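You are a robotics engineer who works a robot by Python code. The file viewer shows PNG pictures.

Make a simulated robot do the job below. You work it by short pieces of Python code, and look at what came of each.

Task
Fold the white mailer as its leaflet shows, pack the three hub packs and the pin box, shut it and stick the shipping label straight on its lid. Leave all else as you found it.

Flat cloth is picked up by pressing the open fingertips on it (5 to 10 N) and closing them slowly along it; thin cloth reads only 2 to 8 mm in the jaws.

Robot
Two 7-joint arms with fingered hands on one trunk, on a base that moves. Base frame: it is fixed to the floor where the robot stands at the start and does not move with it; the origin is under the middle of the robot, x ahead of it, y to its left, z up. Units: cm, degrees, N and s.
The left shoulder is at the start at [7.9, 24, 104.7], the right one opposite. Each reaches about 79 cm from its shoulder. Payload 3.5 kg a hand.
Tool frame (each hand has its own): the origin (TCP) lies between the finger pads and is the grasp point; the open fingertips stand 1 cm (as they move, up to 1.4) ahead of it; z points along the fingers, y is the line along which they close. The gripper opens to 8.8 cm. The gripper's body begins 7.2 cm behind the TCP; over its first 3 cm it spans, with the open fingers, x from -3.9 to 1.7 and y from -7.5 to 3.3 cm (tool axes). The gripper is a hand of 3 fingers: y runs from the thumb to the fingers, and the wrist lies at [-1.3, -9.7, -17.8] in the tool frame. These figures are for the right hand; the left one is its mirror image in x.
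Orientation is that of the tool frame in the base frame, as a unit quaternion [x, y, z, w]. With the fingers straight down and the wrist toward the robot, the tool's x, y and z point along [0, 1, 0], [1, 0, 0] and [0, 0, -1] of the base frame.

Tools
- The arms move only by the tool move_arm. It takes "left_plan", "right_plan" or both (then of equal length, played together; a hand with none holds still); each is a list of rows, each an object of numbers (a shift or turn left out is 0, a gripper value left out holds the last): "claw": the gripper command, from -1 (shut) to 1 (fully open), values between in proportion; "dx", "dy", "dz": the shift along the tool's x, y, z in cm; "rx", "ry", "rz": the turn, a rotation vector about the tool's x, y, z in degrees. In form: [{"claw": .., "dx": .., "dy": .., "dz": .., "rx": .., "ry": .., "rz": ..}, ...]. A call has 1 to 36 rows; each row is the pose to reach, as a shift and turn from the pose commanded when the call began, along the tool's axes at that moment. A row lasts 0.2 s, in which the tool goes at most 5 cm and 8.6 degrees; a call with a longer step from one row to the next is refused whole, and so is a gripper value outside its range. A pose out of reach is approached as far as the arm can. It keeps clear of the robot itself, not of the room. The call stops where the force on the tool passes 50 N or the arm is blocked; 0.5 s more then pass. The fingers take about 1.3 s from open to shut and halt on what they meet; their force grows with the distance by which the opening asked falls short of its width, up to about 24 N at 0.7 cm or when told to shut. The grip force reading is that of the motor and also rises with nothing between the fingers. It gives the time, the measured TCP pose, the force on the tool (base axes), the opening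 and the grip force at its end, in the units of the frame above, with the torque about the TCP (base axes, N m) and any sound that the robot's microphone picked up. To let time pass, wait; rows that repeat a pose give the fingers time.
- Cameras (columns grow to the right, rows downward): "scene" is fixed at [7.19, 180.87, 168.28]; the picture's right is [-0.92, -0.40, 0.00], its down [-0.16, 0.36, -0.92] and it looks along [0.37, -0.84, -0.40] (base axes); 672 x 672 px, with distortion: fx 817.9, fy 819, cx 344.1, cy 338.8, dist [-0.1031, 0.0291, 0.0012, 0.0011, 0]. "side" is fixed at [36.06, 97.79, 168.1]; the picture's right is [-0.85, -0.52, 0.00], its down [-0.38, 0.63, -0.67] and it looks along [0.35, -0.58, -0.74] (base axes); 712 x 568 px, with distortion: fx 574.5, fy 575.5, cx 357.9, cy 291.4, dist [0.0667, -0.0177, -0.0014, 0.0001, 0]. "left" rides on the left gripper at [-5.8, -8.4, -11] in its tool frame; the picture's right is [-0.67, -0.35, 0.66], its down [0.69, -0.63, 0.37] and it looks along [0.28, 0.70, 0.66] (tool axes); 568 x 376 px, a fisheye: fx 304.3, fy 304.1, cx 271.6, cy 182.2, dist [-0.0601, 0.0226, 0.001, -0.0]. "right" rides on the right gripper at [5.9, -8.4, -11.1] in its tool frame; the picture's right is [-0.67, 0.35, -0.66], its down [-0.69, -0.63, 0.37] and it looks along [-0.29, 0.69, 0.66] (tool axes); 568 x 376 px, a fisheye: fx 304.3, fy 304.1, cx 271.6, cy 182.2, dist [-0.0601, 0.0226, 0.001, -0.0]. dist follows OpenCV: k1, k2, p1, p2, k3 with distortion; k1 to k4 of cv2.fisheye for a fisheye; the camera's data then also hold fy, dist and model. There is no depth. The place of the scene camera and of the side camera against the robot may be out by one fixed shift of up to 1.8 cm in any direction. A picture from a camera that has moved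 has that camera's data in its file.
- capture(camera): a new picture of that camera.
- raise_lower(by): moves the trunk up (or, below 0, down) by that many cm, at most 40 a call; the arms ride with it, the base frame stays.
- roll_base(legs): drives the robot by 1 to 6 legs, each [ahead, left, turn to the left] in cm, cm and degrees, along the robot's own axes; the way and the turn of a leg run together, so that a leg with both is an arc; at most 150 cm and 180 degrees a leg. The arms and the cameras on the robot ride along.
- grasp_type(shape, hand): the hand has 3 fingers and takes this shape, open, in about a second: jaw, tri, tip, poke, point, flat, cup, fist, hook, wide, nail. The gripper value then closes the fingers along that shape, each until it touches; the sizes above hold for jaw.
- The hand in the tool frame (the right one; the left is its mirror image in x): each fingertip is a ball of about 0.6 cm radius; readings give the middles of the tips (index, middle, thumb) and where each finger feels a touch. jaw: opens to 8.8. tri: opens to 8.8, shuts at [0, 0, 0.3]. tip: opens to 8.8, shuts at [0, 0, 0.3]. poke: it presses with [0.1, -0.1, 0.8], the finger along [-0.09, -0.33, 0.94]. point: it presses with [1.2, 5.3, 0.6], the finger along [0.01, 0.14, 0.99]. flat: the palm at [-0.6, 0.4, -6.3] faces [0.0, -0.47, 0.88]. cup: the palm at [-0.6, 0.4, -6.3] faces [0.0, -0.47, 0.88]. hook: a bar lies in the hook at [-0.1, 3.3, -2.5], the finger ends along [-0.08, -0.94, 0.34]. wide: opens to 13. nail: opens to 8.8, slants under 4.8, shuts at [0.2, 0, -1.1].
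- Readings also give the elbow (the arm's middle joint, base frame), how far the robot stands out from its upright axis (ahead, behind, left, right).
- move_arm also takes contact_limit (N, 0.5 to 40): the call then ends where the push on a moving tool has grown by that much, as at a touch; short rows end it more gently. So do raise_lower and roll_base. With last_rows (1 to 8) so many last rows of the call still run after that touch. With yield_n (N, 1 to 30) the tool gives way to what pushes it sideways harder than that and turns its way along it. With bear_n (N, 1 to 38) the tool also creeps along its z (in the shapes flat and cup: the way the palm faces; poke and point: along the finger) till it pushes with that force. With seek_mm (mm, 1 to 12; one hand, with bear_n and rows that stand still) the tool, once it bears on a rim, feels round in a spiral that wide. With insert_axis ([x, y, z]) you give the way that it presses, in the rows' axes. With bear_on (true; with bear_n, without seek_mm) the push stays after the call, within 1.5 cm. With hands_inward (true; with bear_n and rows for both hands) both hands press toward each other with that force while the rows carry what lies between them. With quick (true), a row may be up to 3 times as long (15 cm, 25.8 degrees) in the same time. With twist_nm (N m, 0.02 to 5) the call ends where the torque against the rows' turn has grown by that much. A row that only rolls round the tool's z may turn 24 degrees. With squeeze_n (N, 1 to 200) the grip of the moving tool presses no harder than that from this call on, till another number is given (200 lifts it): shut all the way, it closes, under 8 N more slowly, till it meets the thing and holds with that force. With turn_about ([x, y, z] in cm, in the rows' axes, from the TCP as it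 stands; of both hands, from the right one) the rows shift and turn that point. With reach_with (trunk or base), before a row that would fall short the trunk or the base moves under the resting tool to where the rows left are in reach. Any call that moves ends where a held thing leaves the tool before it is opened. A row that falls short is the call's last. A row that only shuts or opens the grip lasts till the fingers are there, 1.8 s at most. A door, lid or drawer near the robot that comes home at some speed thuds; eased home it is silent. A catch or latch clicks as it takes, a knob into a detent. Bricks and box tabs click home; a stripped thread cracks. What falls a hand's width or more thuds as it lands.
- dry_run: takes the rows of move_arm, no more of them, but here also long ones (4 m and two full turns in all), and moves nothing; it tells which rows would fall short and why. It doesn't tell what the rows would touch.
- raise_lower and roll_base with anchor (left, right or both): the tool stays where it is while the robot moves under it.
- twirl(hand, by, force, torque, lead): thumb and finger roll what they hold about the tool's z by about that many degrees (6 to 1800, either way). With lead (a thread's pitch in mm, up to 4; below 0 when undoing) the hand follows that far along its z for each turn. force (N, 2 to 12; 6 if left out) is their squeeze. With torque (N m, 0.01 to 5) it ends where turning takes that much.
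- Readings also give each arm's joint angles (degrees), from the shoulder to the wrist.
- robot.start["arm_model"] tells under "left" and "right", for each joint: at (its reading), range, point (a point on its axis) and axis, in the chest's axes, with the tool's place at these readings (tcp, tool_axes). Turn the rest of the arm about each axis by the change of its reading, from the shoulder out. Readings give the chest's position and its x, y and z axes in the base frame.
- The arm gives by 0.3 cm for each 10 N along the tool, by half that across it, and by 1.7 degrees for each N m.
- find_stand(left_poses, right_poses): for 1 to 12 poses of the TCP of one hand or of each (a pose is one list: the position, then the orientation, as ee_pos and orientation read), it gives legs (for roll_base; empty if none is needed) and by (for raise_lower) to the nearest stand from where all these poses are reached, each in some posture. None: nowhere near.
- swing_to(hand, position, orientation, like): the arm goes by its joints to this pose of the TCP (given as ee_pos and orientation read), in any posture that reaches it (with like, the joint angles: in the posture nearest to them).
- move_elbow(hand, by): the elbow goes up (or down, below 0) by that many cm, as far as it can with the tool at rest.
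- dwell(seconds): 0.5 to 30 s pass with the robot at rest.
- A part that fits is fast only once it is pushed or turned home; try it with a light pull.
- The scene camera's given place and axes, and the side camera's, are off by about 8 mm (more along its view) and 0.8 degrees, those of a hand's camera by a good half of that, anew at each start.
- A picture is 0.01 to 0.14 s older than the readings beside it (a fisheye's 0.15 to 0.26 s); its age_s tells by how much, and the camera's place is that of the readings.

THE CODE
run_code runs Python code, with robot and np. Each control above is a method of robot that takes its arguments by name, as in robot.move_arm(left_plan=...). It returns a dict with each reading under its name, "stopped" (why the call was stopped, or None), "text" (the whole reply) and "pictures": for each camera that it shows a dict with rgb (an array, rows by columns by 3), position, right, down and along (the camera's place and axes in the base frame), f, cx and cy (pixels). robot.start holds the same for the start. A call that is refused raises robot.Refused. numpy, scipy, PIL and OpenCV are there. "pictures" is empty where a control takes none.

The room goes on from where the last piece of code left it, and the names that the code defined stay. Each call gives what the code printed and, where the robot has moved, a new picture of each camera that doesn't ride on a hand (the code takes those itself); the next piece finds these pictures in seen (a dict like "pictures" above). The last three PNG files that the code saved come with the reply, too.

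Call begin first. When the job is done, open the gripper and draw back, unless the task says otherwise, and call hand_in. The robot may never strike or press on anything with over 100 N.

Request:
begin()

```text
The code runs in /workdir/runs/start0.
clock: 0.0
left_ee_pos: [34.56, 43.97, 106.91]
left_orientation: [0.707, 0.708, -0.001, 0.0]
left_wrist_force: [-0.5, -0.1, -0.3]
left_moment: [0.02, 0.01, 0.03]
left_width: 8.75
left_finger_force: 0.1
left_shape: jaw
left_fingertips: [[-0.52, 4.94, 0.23], [0.96, 4.94, 0.26], [-0.01, -4.99, 0.03]]
left_joint angles: [-29.1, 84.5, 87.1, 121.4, 137.5, -114.0, 60.8]
left_elbow: [4.24, 53.49, 106.82]
right_ee_pos: [44.07, -33.86, 102.78]
right_orientation: [0.708, 0.707, -0.001, -0.001]
right_wrist_force: [-0.3, -0.3, 0.4]
right_moment: [0.03, 0.01, 0.01]
right_width: 8.76
right_finger_force: 0.0
right_shape: jaw
right_fingertips: [[0.49, 4.83, 0.17], [-0.9, 4.98, 0.29], [-0.01, -5.01, 0.11]]
right_joint angles: [78.3, 118.6, -41.2, 129.4, -104.4, 77.5, -158.2]
right_elbow: [10.75, -51.57, 117.37]
trunk travel left (down, up): [-13.6, 31.8]
robot x, y, heading: [0.3, -0.02, -0.1]
stands out: [50.6, 23.7, 60.5, 58.9]
chest position: [5.08, 0.01, 105.15]
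chest axes: [[0.9641, -0.0001, -0.2655], [0.0, 1.0, -0.0003], [0.2655, 0.0003, 0.9641]]
at 0 s; pictures: scene, side
```

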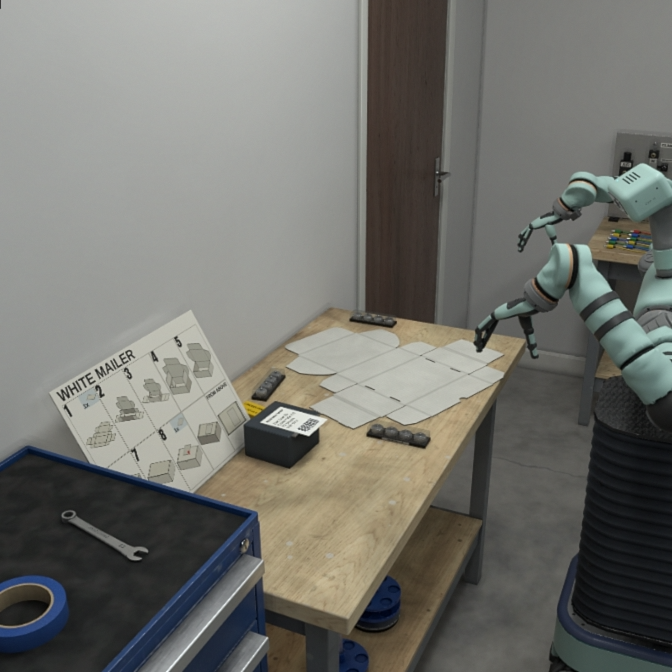

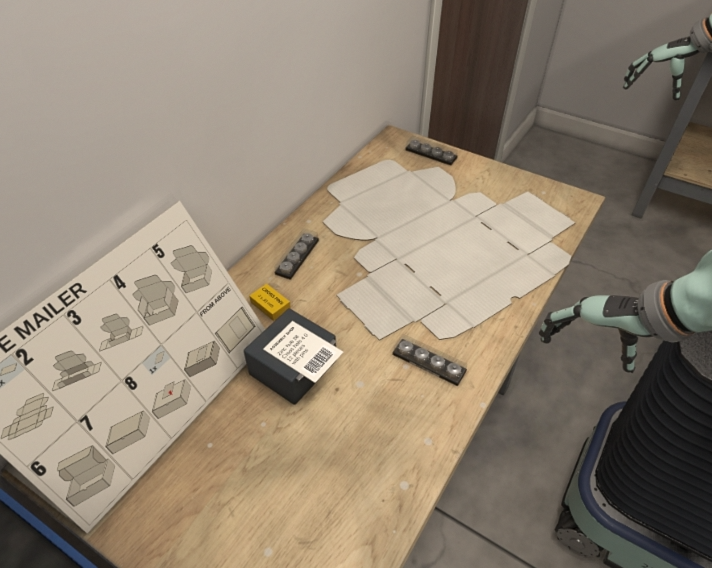

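```python
import cv2, os, json
from PIL import Image
print(robot.start.keys())
print(os.getcwd())
p=robot.start['pictures']
for k,v in p.items():
    print(k,{a:(b if a!='rgb' else b.shape) for a,b in v.items()})
print(robot.start['arm_model'])
im=p['side']['rgb']
Image.fromarray(im[190:540,0:270]).resize((270*4,350*4),Image.LANCZOS).save('leaf.png')
for c in ['left','right']:
    r=robot.capture(camera=c)
    print(r['text'])
    Image.fromarray(r['pictures'][c]['rgb']).save(c+'.png')
```

```text
dict_keys(['stopped', 'text', 'clock', 'left_ee_pos', 'left_orientation', 'left_wrist_force', 'left_moment', 'left_width', 'left_finger_force', 'left_shape', 'left_fingertips', 'left_joint angles', 'left_elbow', 'right_ee_pos', 'right_orientation', 'right_wrist_force', 'right_moment', 'right_width', 'right_finger_force', 'right_shape', 'right_fingertips', 'right_joint angles', 'right_elbow', 'trunk travel left (down, up)', 'robot x, y, heading', 'stands out', 'chest position', 'chest axes', 'pictures', 'arm_model'])
/workdir/runs/start0
scene {'position': array([  7.19, 180.87, 168.28]), 'right': array([-0.9152, -0.403 ,  0.    ]), 'down': array([-0.1606,  0.3649, -0.9171]), 'along': array([ 0.3696, -0.8393, -0.3987]), 'f': 817.9, 'cx': 344.1, 'cy': 338.8, 'fy': 819.0, 'dist': array([-0.1031,  0.0291,  0.0012,  0.0011,  0.    ]), 'model': 'radial', 'age_s': 0.077, 'rgb': (672, 672, 3)}
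right {'position': array([ 35.74, -28.22, 114.04]), 'right': array([ 0.35  , -0.6689,  0.6557]), 'down': array([-0.6289, -0.6866, -0.3648]), 'along': array([ 0.6943, -0.2848, -0.6609]), 'f': 304.3, 'cx': 271.6, 'cy': 182.2, 'fy': 304.1, 'dist': array([-0.0601,  0.0226,  0.001 , -0.    ]), 'model': 'fisheye', 'age_s': 0.209, 'rgb': (376, 568, 3)}
left {'position': array([ 26.2 ,  38.12, 117.73]), 'right': array([-0.3501, -0.6696, -0.655 ]), 'down': array([-0.6287,  0.6863, -0.3656]), 'along': array([ 0.6945,  0.2838, -0.6612]), 'f': 304.3, 'cx': 271.6, 'cy': 182.2, 'fy': 304.1, 'dist': array([-0.0601,  0.0226,  0.001 , -0.    ]), 'model': 'fisheye', 'age_s': 0.256, 'rgb': (376, 568, 3)}
side {'position': array([ 36.06,  97.79, 168.1 ]), 'right': array([-0.8546, -0.5193,  0.    ]), 'down': array([-0.3837,  0.6315, -0.6738]), 'along': array([ 0.3499, -0.5759, -0.7389]), 'f': 574.5, 'cx': 357.9, 'cy': 291.4, 'fy': 575.5, 'dist': array([ 0.0667, -0.0177, -0.0014,  0.0001,  0.    ]), 'model': 'radial', 'age_s': 0.064, 'rgb': (568, 712, 3)}
{'left': {'at': [-29.06, 84.48, 87.11, 121.37, 137.5, -113.99, 60.79], 'range': [[-66.0, 170.0], [-23.0, 147.0], [-147.0, 147.0], [2.0, 144.0], [-164.0, 164.0], [-164.0, 164.0], [-172.0, 172.0]], 'point': [[3.73, 17.27, 0.07], [2.76, 23.94, 0.31], [1.07, 32.8, -0.14], [-1.47, 53.87, 1.3], [3.52, 52.9, 9.43], [13.55, 45.25, 24.23], [17.91, 45.26, 20.88]], 'axis': [[0.0008, -0.9553, -0.2958], [0.8752, 0.1437, -0.462], [0.1875, -0.981, 0.0499], [0.8515, 0.137, -0.5061], [-0.5157, 0.3934, -0.7612], [-0.857, -0.4226, -0.2949], [-0.7931, -0.0002, 0.6091]], 'slides': [False, False, False, False, False, False, False], 'tcp': [27.63, 43.99, 9.68], 'tool_axes': [[-0.0001, 1.0, 0.0003], [0.9637, 0.0, 0.2668], [0.2668, 0.0003, -0.9637]]}, 'right': {'at':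 [78.3, 118.62, -41.15, 129.44, -104.36, 77.48, -158.17], 'range': [[-66.0, 170.0], [-23.0, 147.0], [-147.0, 147.0], [2.0, 144.0], [-164.0, 164.0], [-164.0, 164.0], [-172.0, 172.0]], 'point': [[3.73, -17.33, 0.07], [5.68, -23.6, 1.58], [3.92, -31.95, 4.54], [2.08, -51.29, 13.23], [9.74, -47.49, 17.58], [23.9, -35.26, 22.84], [28.26, -35.25, 19.49]], 'axis': [[-0.0006, -0.9554, 0.2953], [-0.2006, -0.2891, -0.936], [-0.1948, -0.9246, 0.3273], [-0.5909, 0.377, 0.7132], [0.7284, 0.6294, 0.2708], [0.2003, 0.8039, -0.5601], [0.793, 0.0002, -0.6092]], 'slides': [False, False, False, False, False, False, False], 'tcp': [37.98, -33.98, 8.28], 'tool_axes': [[-0.0002, 1.0, 0.0], [0.9638, 0.0003, 0.2667], [0.2667, 0.0, -0.9638]]}}
taken
taken
at 0 s; pictures: leaf.png, left.png, right.png
```

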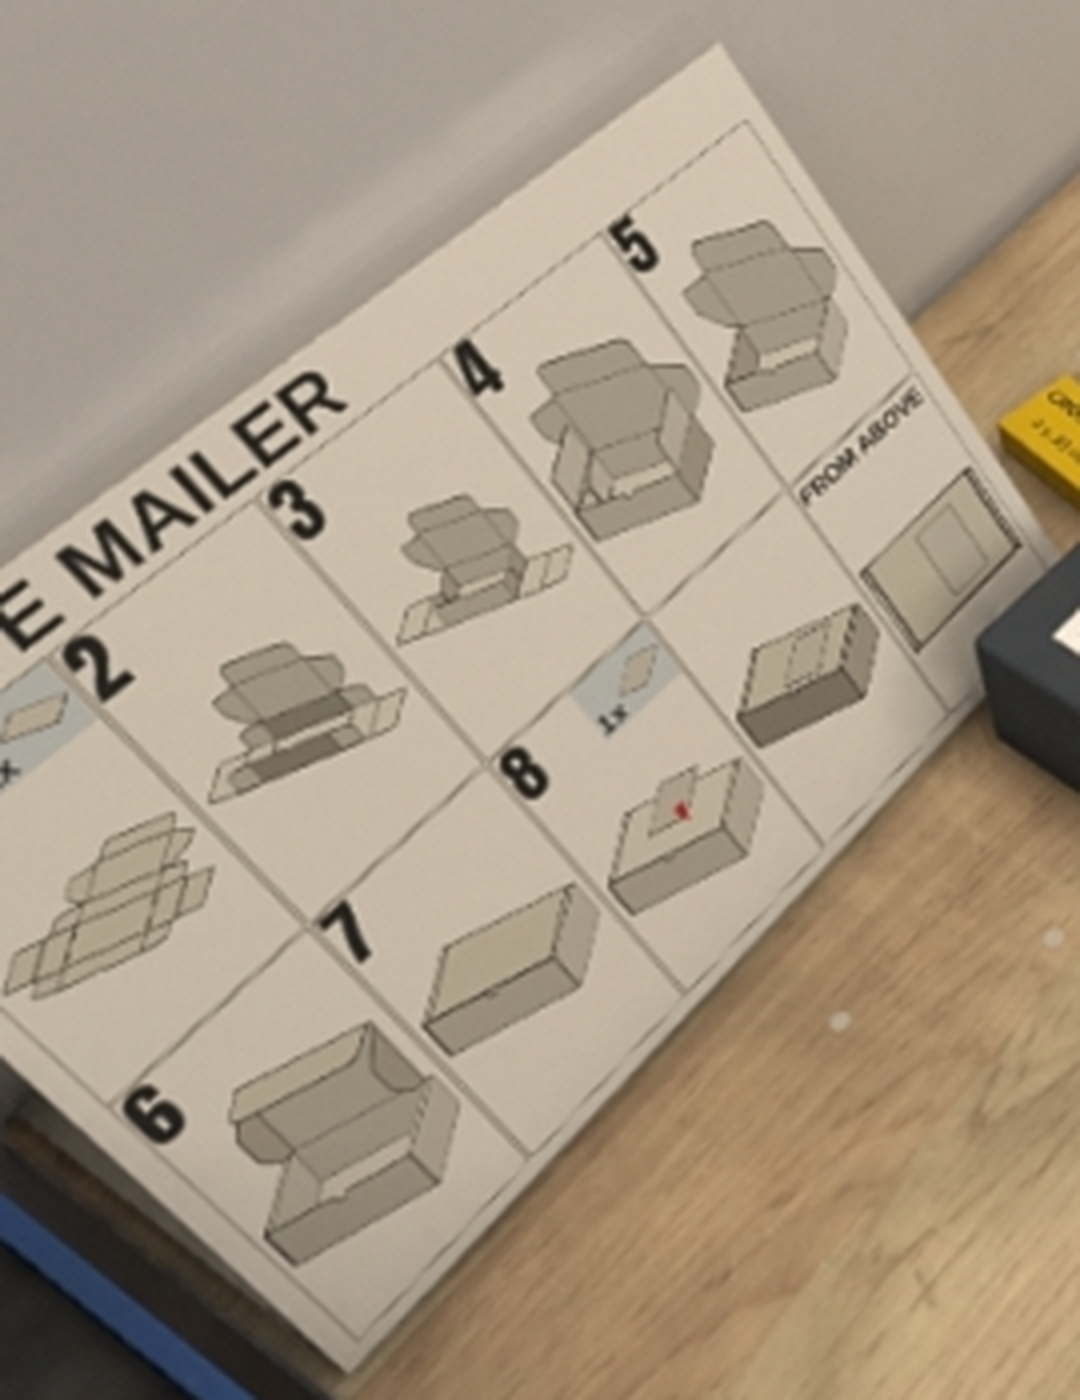

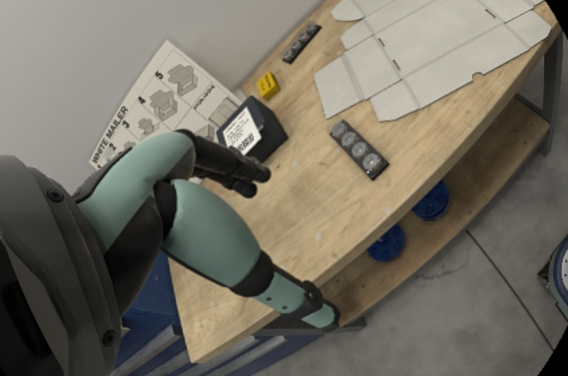

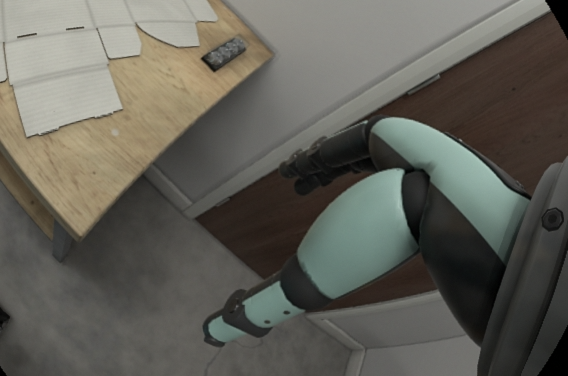

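```python
lib = r'''
import numpy as np, cv2
from PIL import Image
from scipy.spatial.transform import Rotation as Rot
def camK(c): return np.array([[c['f'],0,c['cx']],[0,c['fy'],c['cy']],[0,0,1.]])
def camR(c): return np.array([c['right'],c['down'],c['along']])
def proj(c,P):
    P=np.asarray(P,float); sh=P.shape[:-1]; P=P.reshape(-1,3)
    X=(P-c['position'])@camR(c).T
    d=np.asarray(c['dist'],float)
    if c['model']=='fisheye':
        r=np.hypot(X[:,0],X[:,1])+1e-12; th=np.arctan2(r,X[:,2])
        t2=th*th; td=th*(1+d[0]*t2+d[1]*t2**2+d[2]*t2**3+d[3]*t2**4)
        u=c['f']*td*X[:,0]/r+c['cx']; v=c['fy']*td*X[:,1]/r+c['cy']
        u[th>1.5]=-1e4
    else:
        x=X[:,0]/X[:,2]; y=X[:,1]/X[:,2]; r2=x*x+y*y
        k=1+d[0]*r2+d[1]*r2**2+d[4]*r2**3
        xd=x*k+2*d[2]*x*y+d[3]*(r2+2*x*x); yd=y*k+d[2]*(r2+2*y*y)+2*d[3]*x*y
        u=c['f']*xd+c['cx']; v=c['fy']*yd+c['cy']
        u[(X[:,2]<=0)|(r2>1.5)]=-1e4
    return np.stack([u,v],-1).reshape(sh+(2,))
def ray(c,uv):
    uv=np.asarray(uv,float).reshape(-1,1,2)
    d=np.asarray(c['dist'],float)
    if c['model']=='fisheye':
        x=(uv[:,0,0]-c['cx'])/c['f']; y=(uv[:,0,1]-c['cy'])/c['fy']; td=np.hypot(x,y)+1e-12
        th=td.copy()
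        for i in range(20):
            t2=th*th; th=td/(1+d[0]*t2+d[1]*t2**2+d[2]*t2**3+d[3]*t2**4)
        X=np.stack([np.sin(th)*x/td,np.sin(th)*y/td,np.cos(th)],-1)
    else:
        n=cv2.undistortPoints(uv,camK(c),d)[:,0]
        X=np.c_[n,np.ones(len(n))]
    D=X@camR(c); D/=np.linalg.norm(D,axis=1)[:,None]
    return D
def onz(c,uv,z):
    D=ray(c,uv); t=(z-c['position'][2])/D[:,2]
    return np.squeeze(c['position']+D*t[:,None])
def tri(obs):
    A=np.zeros((3,3)); b=np.zeros(3); L=[]
    for c,uv in obs:
        d=ray(c,uv)[0]; M=np.eye(3)-np.outer(d,d); A+=M; b+=M@c['position']; L.append((M,c['position']))
    p=np.linalg.solve(A,b)
    return p,[round(float(np.linalg.norm(M@(p-o))),2) for M,o in L]
def ortho(c,z,x0,x1,y0,y1,s=12,grid=5):
    # picture: up=+x, left=+y
    xs=np.arange(x1,x0,-1/s); ys=np.arange(y1,y0,-1/s)
    X,Y=np.meshgrid(xs,ys,indexing='ij')
    uv=proj(c,np.stack([X,Y,np.full_like(X,z)],-1)).astype(np.float32)
    im=cv2.remap(c['rgb'],uv[...,0],uv[...,1],cv2.INTER_CUBIC)
    im=np.ascontiguousarray(im)
    if grid:
        for x in np.arange(np.ceil(x0/grid)*grid,x1,grid):
            r=int(round((x1-x)*s)); cv2.line(im,(0,r),(12,r),(255,0,0),1); cv2.putText(im,'%g'%x,(14,r+4),0,0.4,(255,0,0),1)
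            for y in np.arange(np.ceil(y0/grid)*grid,y1,grid):
                q=int(round((y1-y)*s)); cv2.drawMarker(im,(q,r),(255,0,0),cv2.MARKER_CROSS,5,1)
        for y in np.arange(np.ceil(y0/grid)*grid,y1,grid):
            q=int(round((y1-y)*s)); cv2.line(im,(q,0),(q,12),(255,0,0),1); cv2.putText(im,'%g'%y,(q-8,24),0,0.4,(255,0,0),1)
    return im
def save(im,name): Image.fromarray(np.ascontiguousarray(im)).save(name)
def crop(c,u0,v0,u1,v1,k=4,name=None,grid=0):
    im=c['rgb'] if isinstance(c,dict) else c
    u0=max(0,int(u0));v0=max(0,int(v0));u1=int(u1);v1=int(v1)
    o=cv2.resize(im[v0:v1,u0:u1],None,fx=k,fy=k,interpolation=cv2.INTER_CUBIC)
    if grid:
        for u in range(-(-u0//grid)*grid,u1,grid):
            q=int((u-u0+.5)*k); cv2.line(o,(q,0),(q,10),(255,0,0),1); cv2.putText(o,str(u),(q-10,22),0,0.4,(255,0,0),1)
        for v in range(-(-v0//grid)*grid,v1,grid):
            q=int((v-v0+.5)*k); cv2.line(o,(0,q),(10,q),(255,0,0),1); cv2.putText(o,str(v),(12,q+4),0,0.4,(255,0,0),1)
    if name: save(o,name)
    return o
def view(c,target,fov=40,size=800,up=(0,0,1)):
    # virtual pinhole view from the camera's place toward target
    a=np.asarray(target,float)-c['position']; a/=np.linalg.norm(a)
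    r=np.cross(a,up); r/=np.linalg.norm(r); d=np.cross(a,r)
    f=size/2/np.tan(np.radians(fov/2))
    U,V=np.meshgrid(np.arange(size)-size/2,np.arange(size)-size/2)
    D=a+U[...,None]/f*r+V[...,None]/f*d
    uv=proj(c,c['position']+D*30).astype(np.float32)
    im=np.ascontiguousarray(cv2.remap(c['rgb'],uv[...,0],uv[...,1],cv2.INTER_CUBIC))
    return dict(rgb=im,position=c['position'],right=r,down=d,along=a,f=f,fy=f,cx=size/2,cy=size/2,dist=np.zeros(5),model='radial')
'''
open('lib.py','w').write(lib); exec(lib)
S=robot.start['pictures']
# table corners
print(tri([(S['scene'],(525,338)),(S['side'],(604,197)),(S['right'],(80,238))]))
print(tri([(S['scene'],(331,307)),(S['side'],(388,125)),(S['right'],(274,56))]))
print(tri([(S['scene'],(353,428)),(S['side'],(381,338)),(S['left'],(329,118))]))
```

```text
(array([ 43.64308215, -26.30856952,  80.21714358]), [0.84, 0.83, 0.08])
(array([102.85851556, -27.32314819,  80.02567501]), [0.92, 0.91, 0.23])
(array([67.61883288, 37.92817365, 79.81740304]), [0.39, 0.7, 0.57])
at 0 s; pictures: none, as the robot has not moved
```

```python
save(ortho(S['side'],80,35,110,-35,75,s=11),'o1.png')
save(ortho(S['left'],80,35,110,-35,75,s=11),'o2.png')
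save(ortho(S['right'],80,35,110,-35,75,s=11),'o3.png')
```

```text
at 0 s; pictures: o1.png, o2.png, o3.png
```

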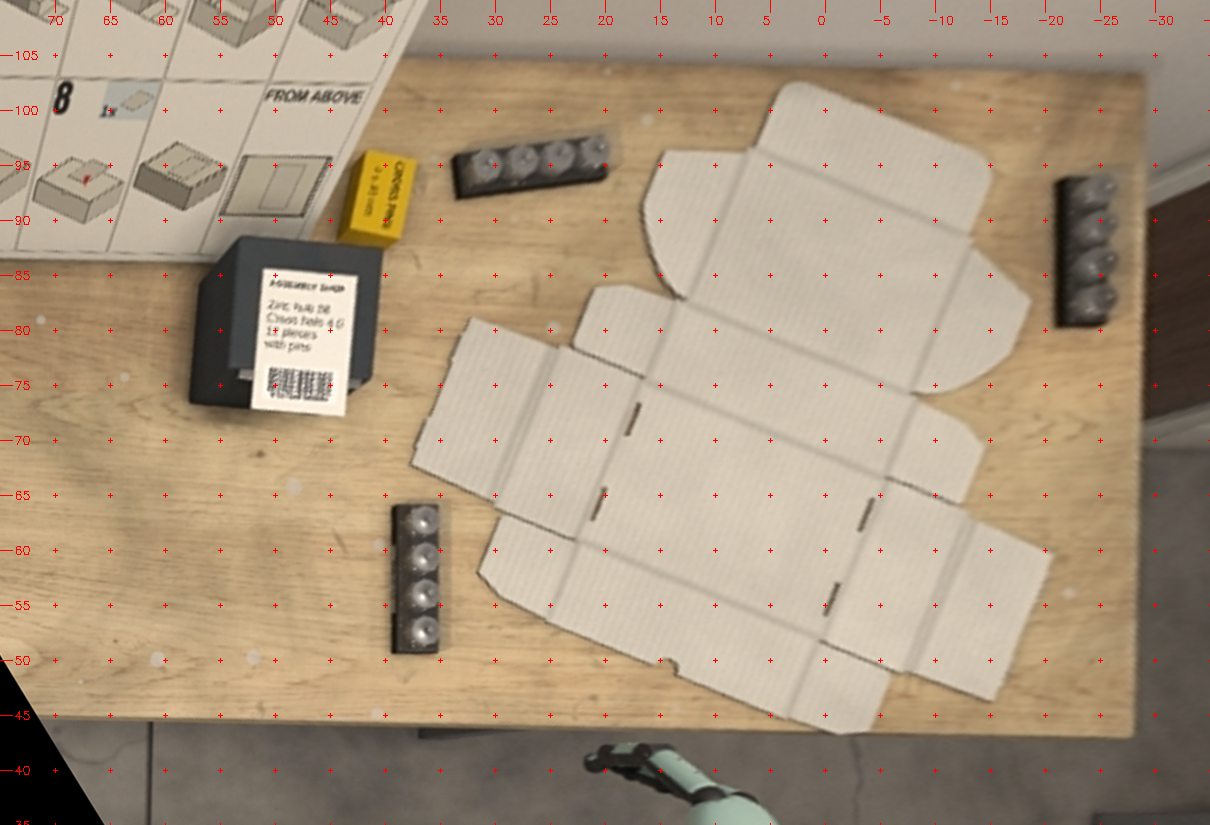

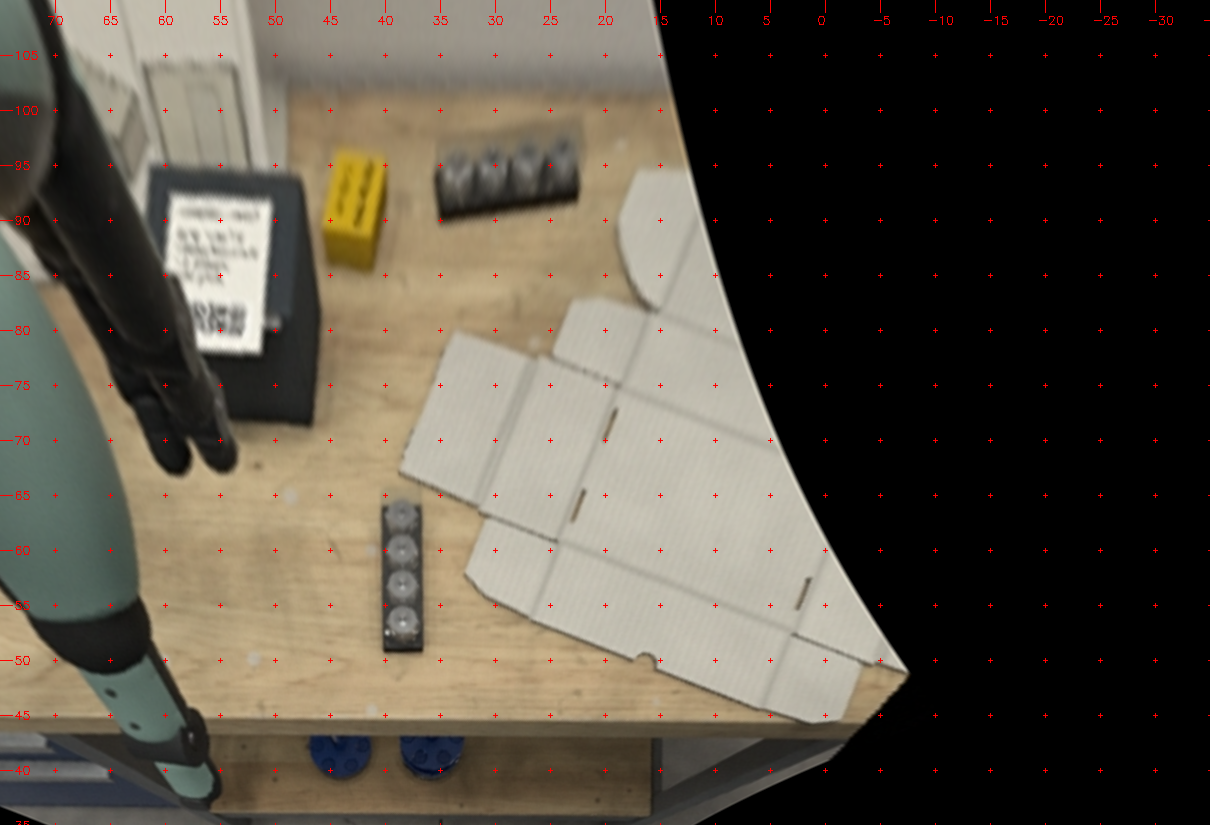

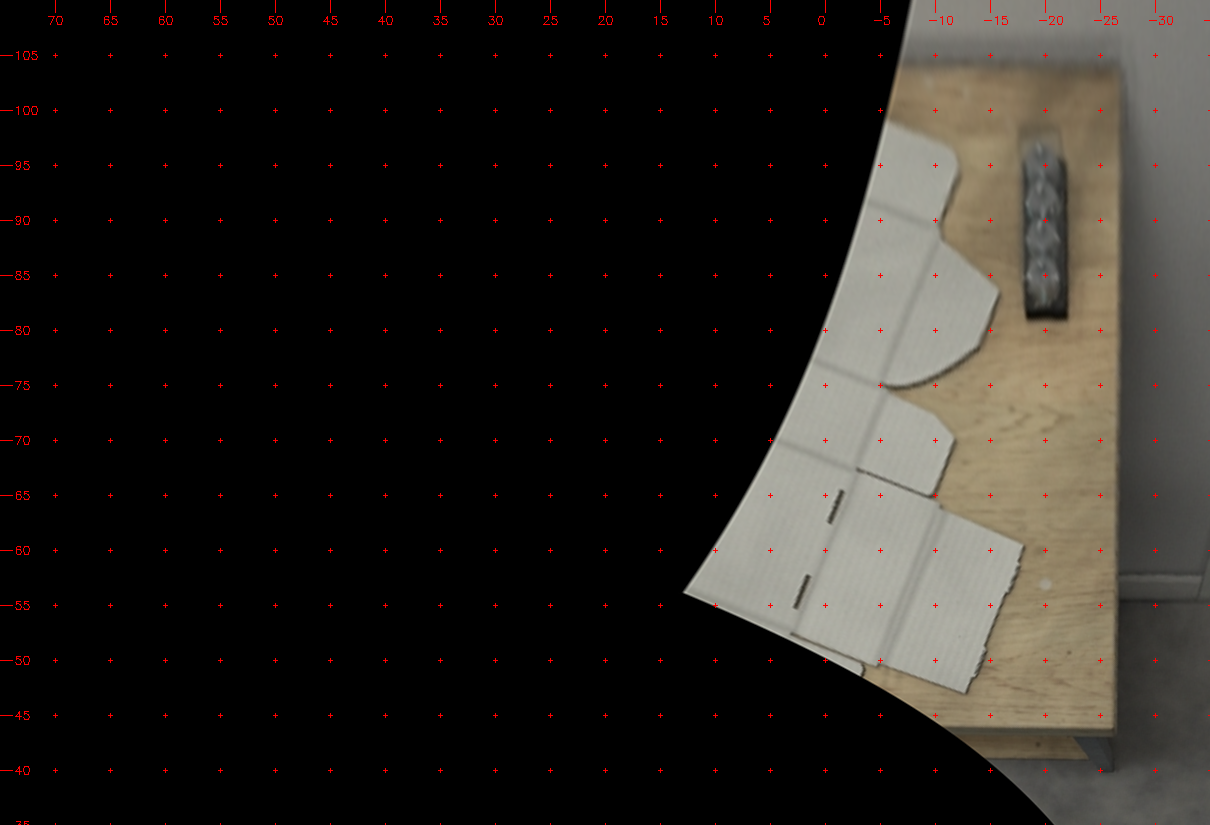

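```python
lib2 = r'''
ST={'last':None}
CMD={}
def upd(r):
    ST['last']=r; return r
def meas(h,r=None):
    r=r or ST['last']
    return np.array(r[h+'_ee_pos'],float), Rot.from_quat(r[h+'_orientation']).as_matrix()
def sync(h=None):
    for k in ([h] if h else ['left','right']): CMD[k]=meas(k)
RD=np.array([[0,1,0],[1,0,0],[0,0,-1.]])   # columns: tool x,y,z
def Rz(a): return Rot.from_euler('z',a,degrees=True).as_matrix()
def Rax(ax,a):
    ax=np.asarray(ax,float); return Rot.from_rotvec(ax/np.linalg.norm(ax)*np.radians(a)).as_matrix()
def Rzy(z,y):
    z=np.asarray(z,float); z=z/np.linalg.norm(z); y=np.asarray(y,float); y=y-z*(y@z); y/=np.linalg.norm(y)
    return np.c_[np.cross(y,z),y,z]
def quat(R): return [float(v) for v in Rot.from_matrix(R).as_quat()]
def ang(A,B): return np.degrees(Rot.from_matrix(A.T@B).magnitude())
def lerp(a,b,t):
    rv=Rot.from_matrix(a[1].T@b[1]).as_rotvec()
    return (a[0]+(b[0]-a[0])*t, a[1]@Rot.from_rotvec(rv*t).as_matrix())
def row(p0,p,claw=None):
    d=p0[1].T@(p[0]-p0[0]); rv=np.degrees(Rot.from_matrix(p0[1].T@p[1]).as_rotvec())
    o=dict(dx=float(d[0]),dy=float(d[1]),dz=float(d[2]),rx=float(rv[0]),ry=float(rv[1]),rz=float(rv[2]))
    if claw is not None: o['claw']=float(claw)
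    return o
def brief(r,hs=('left','right')):
    s='t=%.1f stop=%s'%(r['clock'],r['stopped'])
    for h in hs:
        s+='\n %s p=%s F=%s w=%s g=%s'%(h,r[h+'_ee_pos'],r[h+'_wrist_force'],r[h+'_width'],r[h+'_finger_force'])
        if h in CMD:
            m=meas(h,r); s+=' err=%s %.1fdeg'%(np.round(m[0]-CMD[h][0],2),ang(m[1],CMD[h][1]))
    known=set(robot.start.keys())
    for k in r:
        if k not in known: s+='\n  %s: %s'%(k,r[k])
    print(s)
def path(L=None,R=None,step=3.0,astep=7.0,cl=None,cr=None,verbose=True,hold=0,**kw):
    # L,R: lists of (pos,Rot) waypoints (equal length when both given)
    W={}
    if L is not None: W['left']=[(np.array(p,float),CMD['left'][1] if q is None else q) for p,q in L]
    if R is not None: W['right']=[(np.array(p,float),CMD['right'][1] if q is None else q) for p,q in R]
    n=len(next(iter(W.values()))); seq={h:[] for h in W}; prev={h:CMD[h] for h in W}
    for i in range(n):
        k=1
        for h in W:
            k=max(k,int(np.ceil(np.linalg.norm(W[h][i][0]-prev[h][0])/step-1e-6)),int(np.ceil(ang(W[h][i][1],prev[h][1])/astep-1e-6)))
        for h in W:
            seq[h]+=[lerp(prev[h],W[h][i],(j+1)/k) for j in range(k)]; prev[h]=W[h][i]
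    for h in W: seq[h]+=[seq[h][-1]]*hold
    N=len(next(iter(seq.values()))); i=0; claws={'left':cl,'right':cr}
    while i<N:
        j=min(N,i+36)
        while j>i+1 and any(ang(CMD[h][1],seq[h][m][1])>170 for h in W for m in range(i,j)): j-=1
        args={h+'_plan':[row(CMD[h],p,claws[h]) for p in seq[h][i:j]] for h in W}
        r=upd(robot.move_arm(**args,**kw))
        if r['stopped']:
            for h in W: sync(h)
            print('STOPPED:',r['stopped']); break
        for h in W:
            CMD[h]=seq[h][j-1]
        i=j
    if verbose: brief(r,list(W))
    return r
def go(h,p=None,R=None,claw=None,**kw):
    p=CMD[h][0] if p is None else p
    if h=='left': return path(L=[(p,R)],cl=claw,**kw)
    return path(R=[(p,R)],cr=claw,**kw)
def gop(h,W,claw=None,**kw):
    if h=='left': return path(L=W,cl=claw,**kw)
    return path(R=W,cr=claw,**kw)
def rel(h,d,**kw): return go(h,CMD[h][0]+np.array(d,float),**kw)
def dry(h,W):
    a={h+'_plan':[row(CMD[h],(np.array(p,float),q)) for p,q in W]}
    r=robot.dry_run(**a); print(r['text']); return r
def swing(h,p,R,like=None):
    kw={} if like is None else dict(like=[float(v) for v in like])
    r=upd(robot.swing_to(hand=h,position=[float(v) for v in p],orientation=quat(R),**kw)); sync(h); brief(r,[h]); print(' joints',r[h+'_joint angles'],'elbow',r[h+'_elbow']); return r
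def cap(c,name=None):
    p=robot.capture(camera=c)['pictures'][c]
    if name: save(p['rgb'],name)
    return p
def shape(h,s):
    r=upd(robot.grasp_type(shape=s,hand=h)); print(h,s,r[h+'_fingertips'],r['stopped']); return r
def wait(s=0.5):
    return upd(robot.dwell(seconds=s))
'''
open('lib2.py','w').write(lib2); exec(lib2)
upd(robot.start); sync()
print(tri([(S['scene'],(191,310)),(S['side'],(180,201)),(S['left'],(166,40))]))
print(onz(S['side'],(88,533),80), onz(S['side'],(243,368),80))
print(tri([(S['scene'],(181,338)),(S['side'],(160,250))]))
```

```text
(array([100.46929922,  48.81607253, 106.01765366]), [0.17, 1.22, 1.17])
[86.78514359 91.09384422 80.        ] [85.97597123 56.46356671 80.        ]
(array([ 98.51044782,  56.10692017, 103.07236216]), [0.4, 0.4])
at 0 s; pictures: none, as the robot has not moved
```

```python
Rl=Rz(25)@Rax([0,1,0],-25)@RD
print(Rl)
dry('left',[((55,55,106),Rl),((68,62,104),Rl),((74,65,102),Rl)])
print(tri([(S['scene'],(258,513)),(S['left'],(162,253))]))
for z in (85,90,95,100): print(z,onz(S['scene'],[(258,513),(28,447)],z))
```

```text
[[-0.42261826  0.8213938   0.38302222]
 [ 0.90630779  0.38302222  0.1786062 ]
 [ 0.          0.42261826 -0.90630779]]
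left hand would fall short: row 3 (row 3: the arm is stretched; short by 1.2 cm and 0.0 degrees; no clear posture reaches the last pose from here; it does with the base 10.0 cm ahead and 0.0 to the left; with reach_with the robot looks for a place from which the rows are in reach)
left fingertips at the last pose, as now bent (base frame): [[78.3, 66.5, 104.2], [77.9, 67.8, 104.1], [69.9, 63.1, 100.0]]
(array([66.96101514, 82.00672374, 86.88757215]), [0.52, 0.52])
85 [[ 67.70517946  80.2531646   85.        ]
 [120.2176193   80.05332842  85.        ]]
90 [[ 64.07194342  86.29404089  90.        ]
 [113.4316191   86.10620255  90.        ]]
95 [[ 60.43870738  92.33491717  95.        ]
 [106.6456189   92.15907669  95.        ]]
100 [[ 56.80547134  98.37579346 100.        ]
 [ 99.85961871  98.21195082 100.        ]]
at 0 s; pictures: scene, side
```

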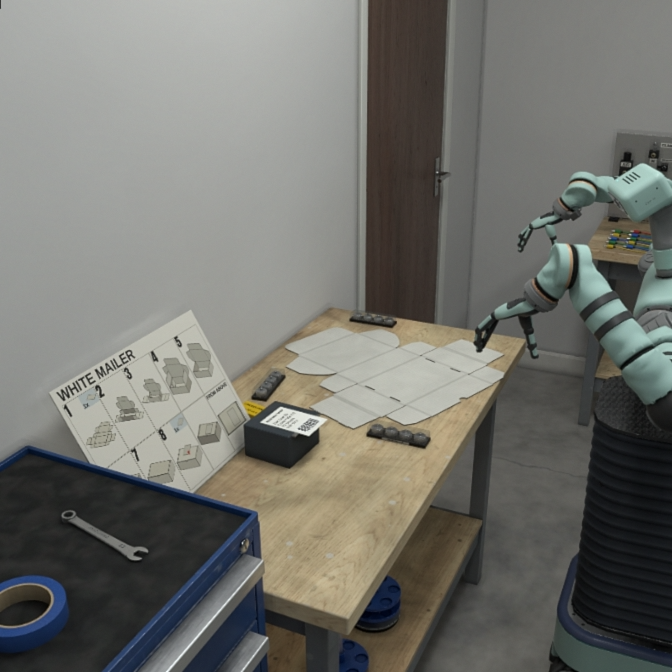

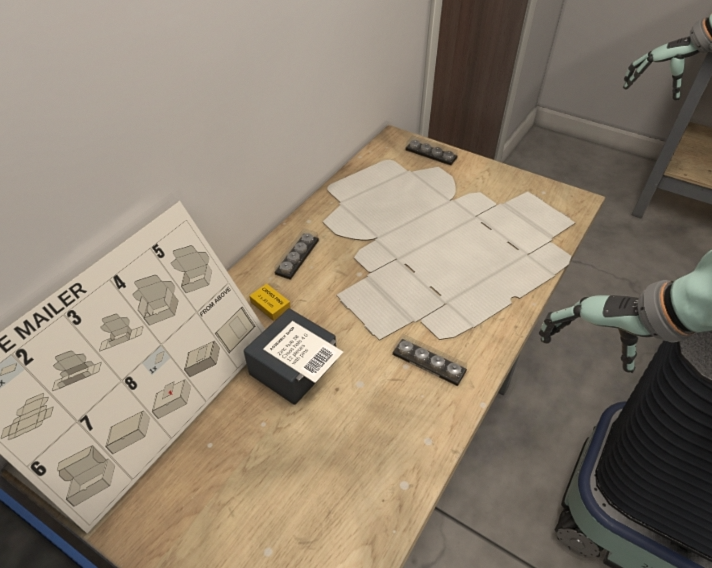

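```python
Rl=Rz(10)@Rax([0,1,0],-10)@RD
gop('left',[((55,55,106),Rl),((69,62,100),Rl)],claw=-0.9)
c=cap('left','left.png')
v=view(c,(93,70,93),fov=75,size=1200); save(v['rgb'],'v.png')
```

```text
t=4.0 stop=None
 left p=[68.51, 61.84, 100.73] F=[0.1, 0.8, -0.4] w=0.36 g=0.1 err=[-0.49 -0.16  0.73] 0.3deg
  left hand out of reach, approached as far as the arm can: row 14 (row 14: the arm is stretched; short by 0.7 cm and 0.0 degrees)
  left joints allow a turn about the tool's z of: [0.0, 0.0]
at 4 s; pictures: scene, side, left.png, v.png
```

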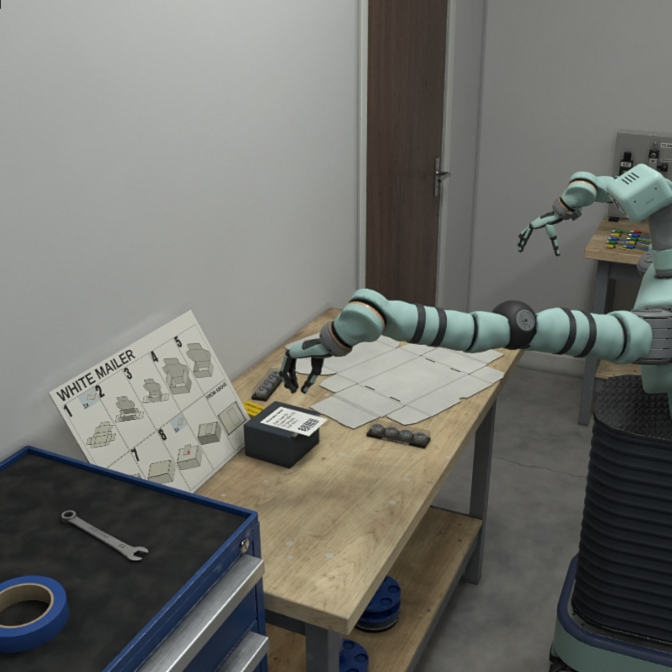

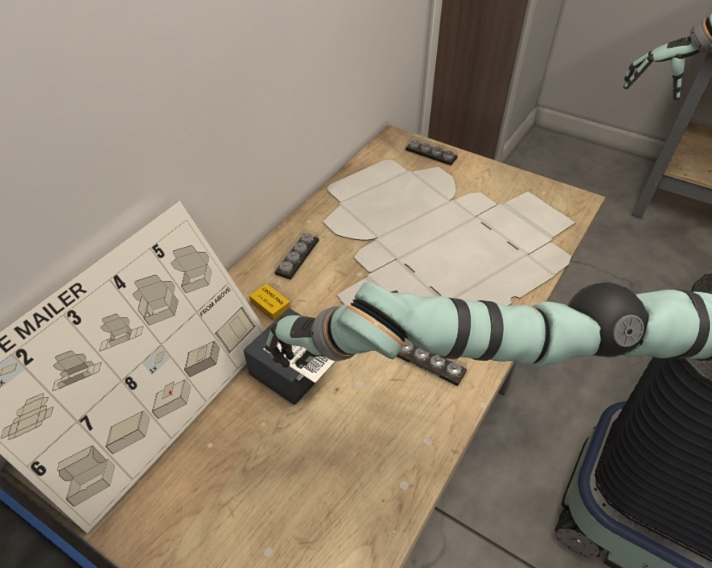

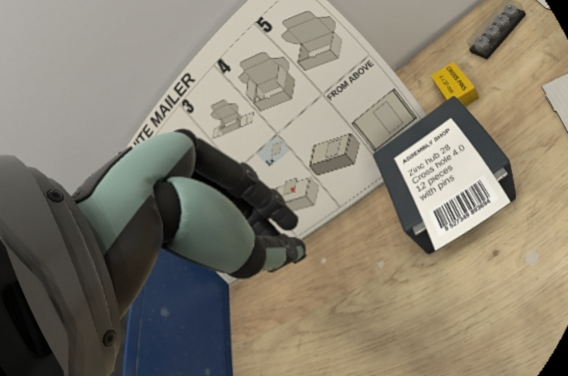

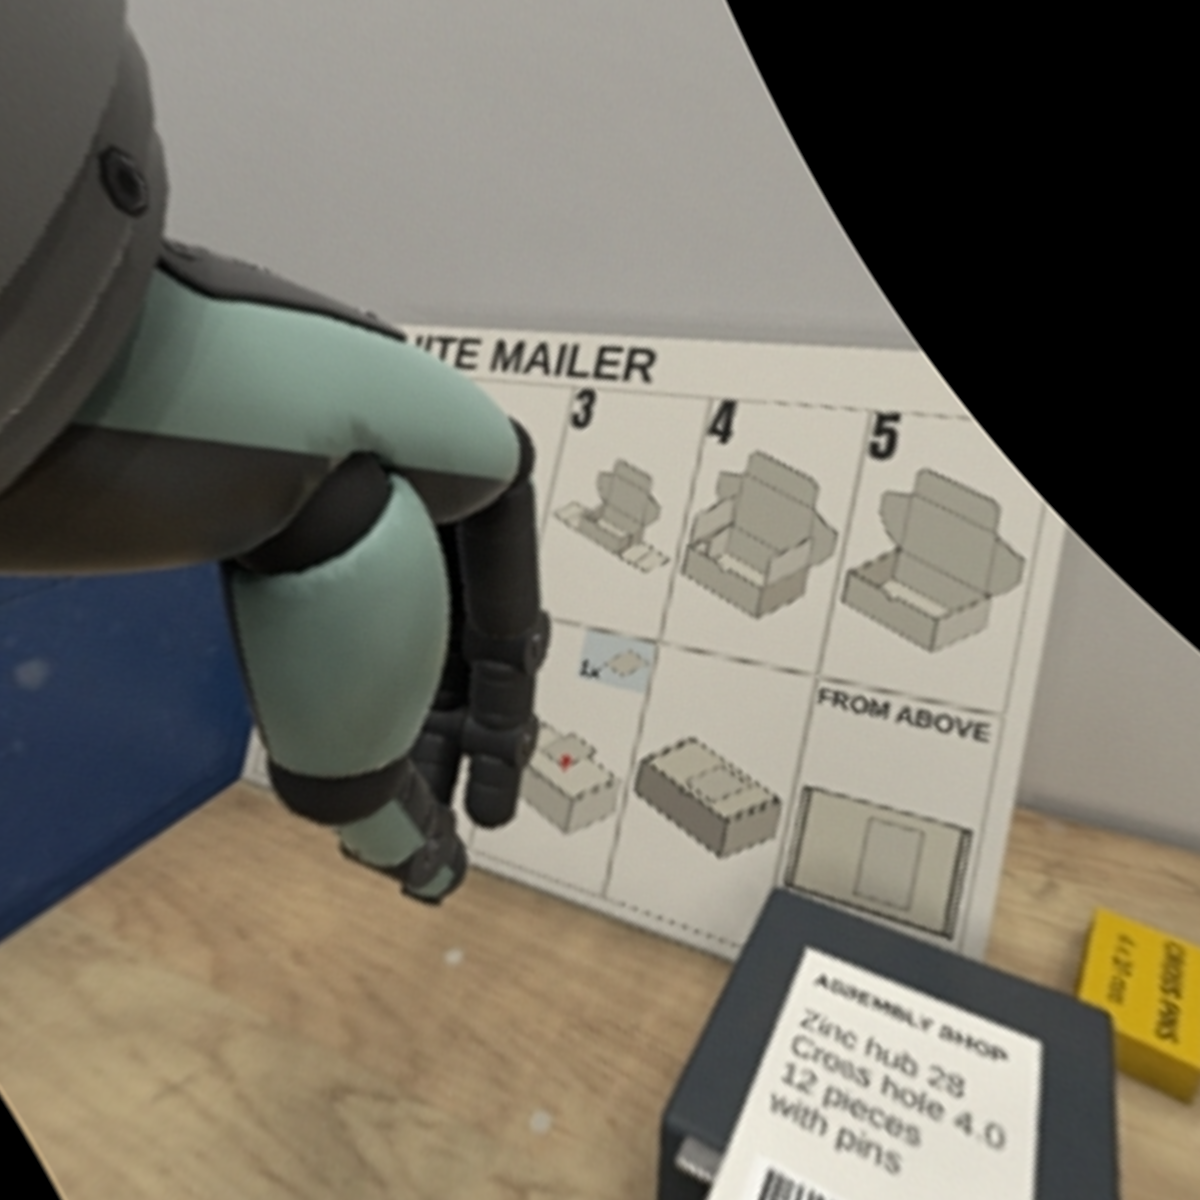

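```python
sync()
Rl=Rz(35)@Rax([0,1,0],-20)@RD
go('left',(60,52,103),Rl)
r=upd(robot.roll_base(legs=[[6,22,0]])); sync(); brief(r); print(r['robot x, y, heading'],r['stands out'])
c=cap('left','left.png')
v=view(c,(93,70,93),fov=75,size=1200); save(v['rgb'],'v.png')
```

```text
t=6.5 stop=None
 left p=[59.97, 51.78, 102.76] F=[-0.4, -0.2, 0.0] w=0.36 g=0.0 err=[-0.03 -0.22 -0.24] 0.5deg
  left joints allow a turn about the tool's z of: [130.0, -60.0]
t=8.8 stop=None
 left p=[65.87, 74.05, 102.75] F=[-0.3, 0.1, 0.0] w=0.36 g=0.0 err=[0. 0. 0.] 0.0deg
 right p=[50.15, -11.87, 102.86] F=[-0.2, 0.3, 0.5] w=8.77 g=0.1 err=[0. 0. 0.] 0.0deg
[5.89, 21.77, -0.2] [62.4, 25.1, 58.6, 58.9]
at 9 s; pictures: scene, side, left.png, v.png
```

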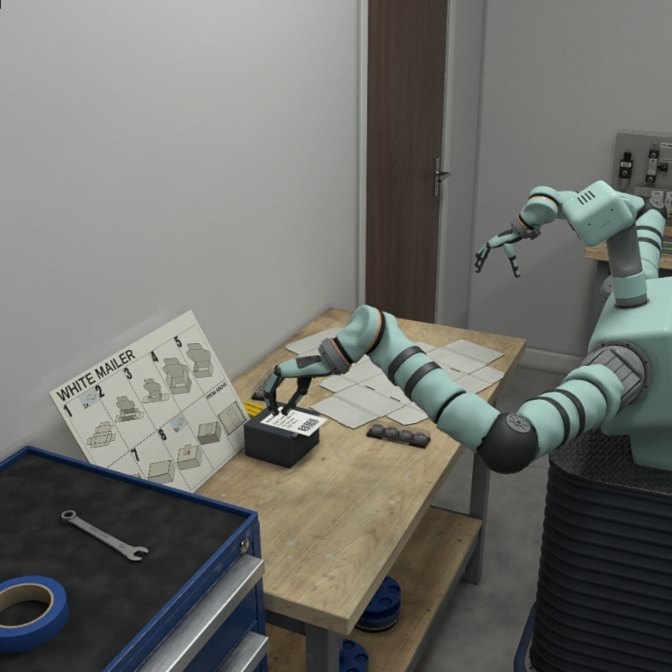

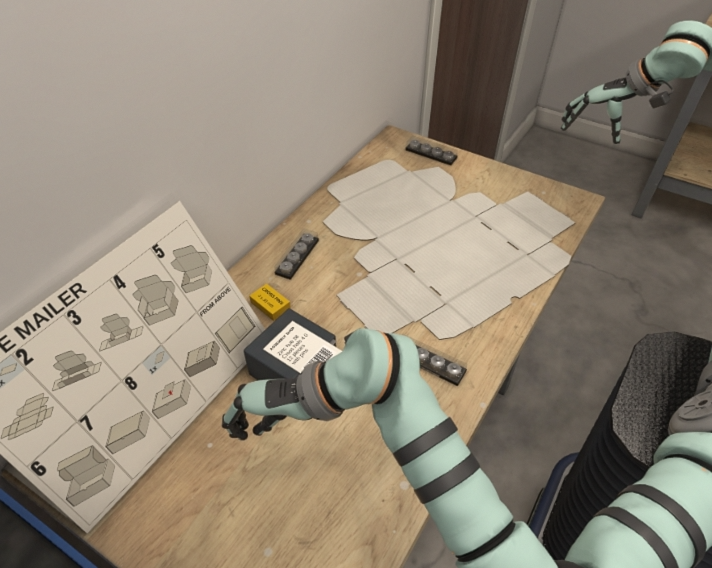

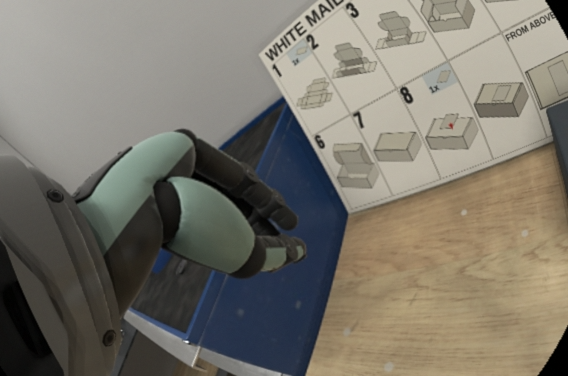

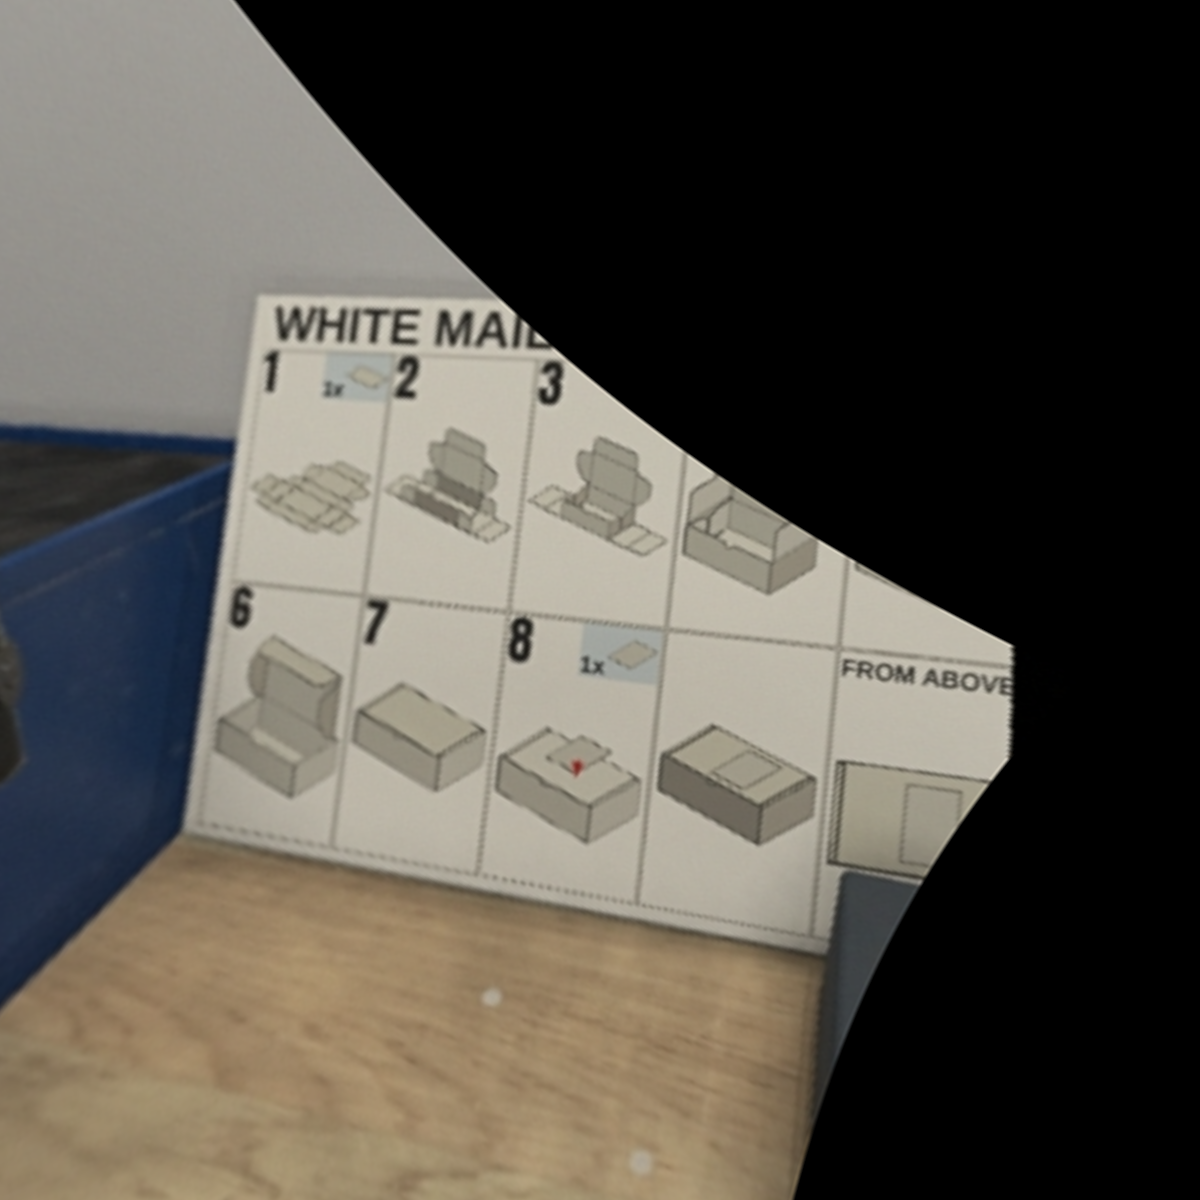

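```python
n=np.array([-0.88,0,0.475]); 
def leafrect(c,y0,y1,s=28):
    o=np.array([86.3,0,80.]); up=np.array([14.2,0,26.0]); up/=np.linalg.norm(up)
    V,Y=np.meshgrid(np.arange(31,-1,-1/s),np.arange(y1,y0,-1/s),indexing='ij')
    P=o+V[...,None]*up+Y[...,None]*np.array([0,1,0])
    uv=proj(c,P).astype(np.float32)
    return cv2.remap(c['rgb'],uv[...,0],uv[...,1],cv2.INTER_CUBIC)
Rl=Rz(15)@Rax([0,1,0],-30)@RD
go('left',(82,80,101),Rl)
c1=cap('left','left.png'); save(leafrect(c1,56,93),'v1.png')
go('left',(82,66,101),Rl)
c2=cap('left'); save(leafrect(c2,46,80),'v2.png')
```

```text
t=11.0 stop=None
 left p=[81.99, 79.87, 100.83] F=[0.9, 0.1, 0.3] w=0.36 g=0.1 err=[-0.01 -0.13 -0.17] 0.3deg
  left joints allow a turn about the tool's z of: [10.0, -60.0]
t=13.2 stop=None
 left p=[81.9, 65.87, 100.99] F=[0.4, -1.2, 0.4] w=0.36 g=0.0 err=[-0.1  -0.13 -0.01] 0.3deg
  left joints allow a turn about the tool's z of: [70.0, -90.0]
at 13 s; pictures: scene, side, left.png, v1.png, v2.png
```

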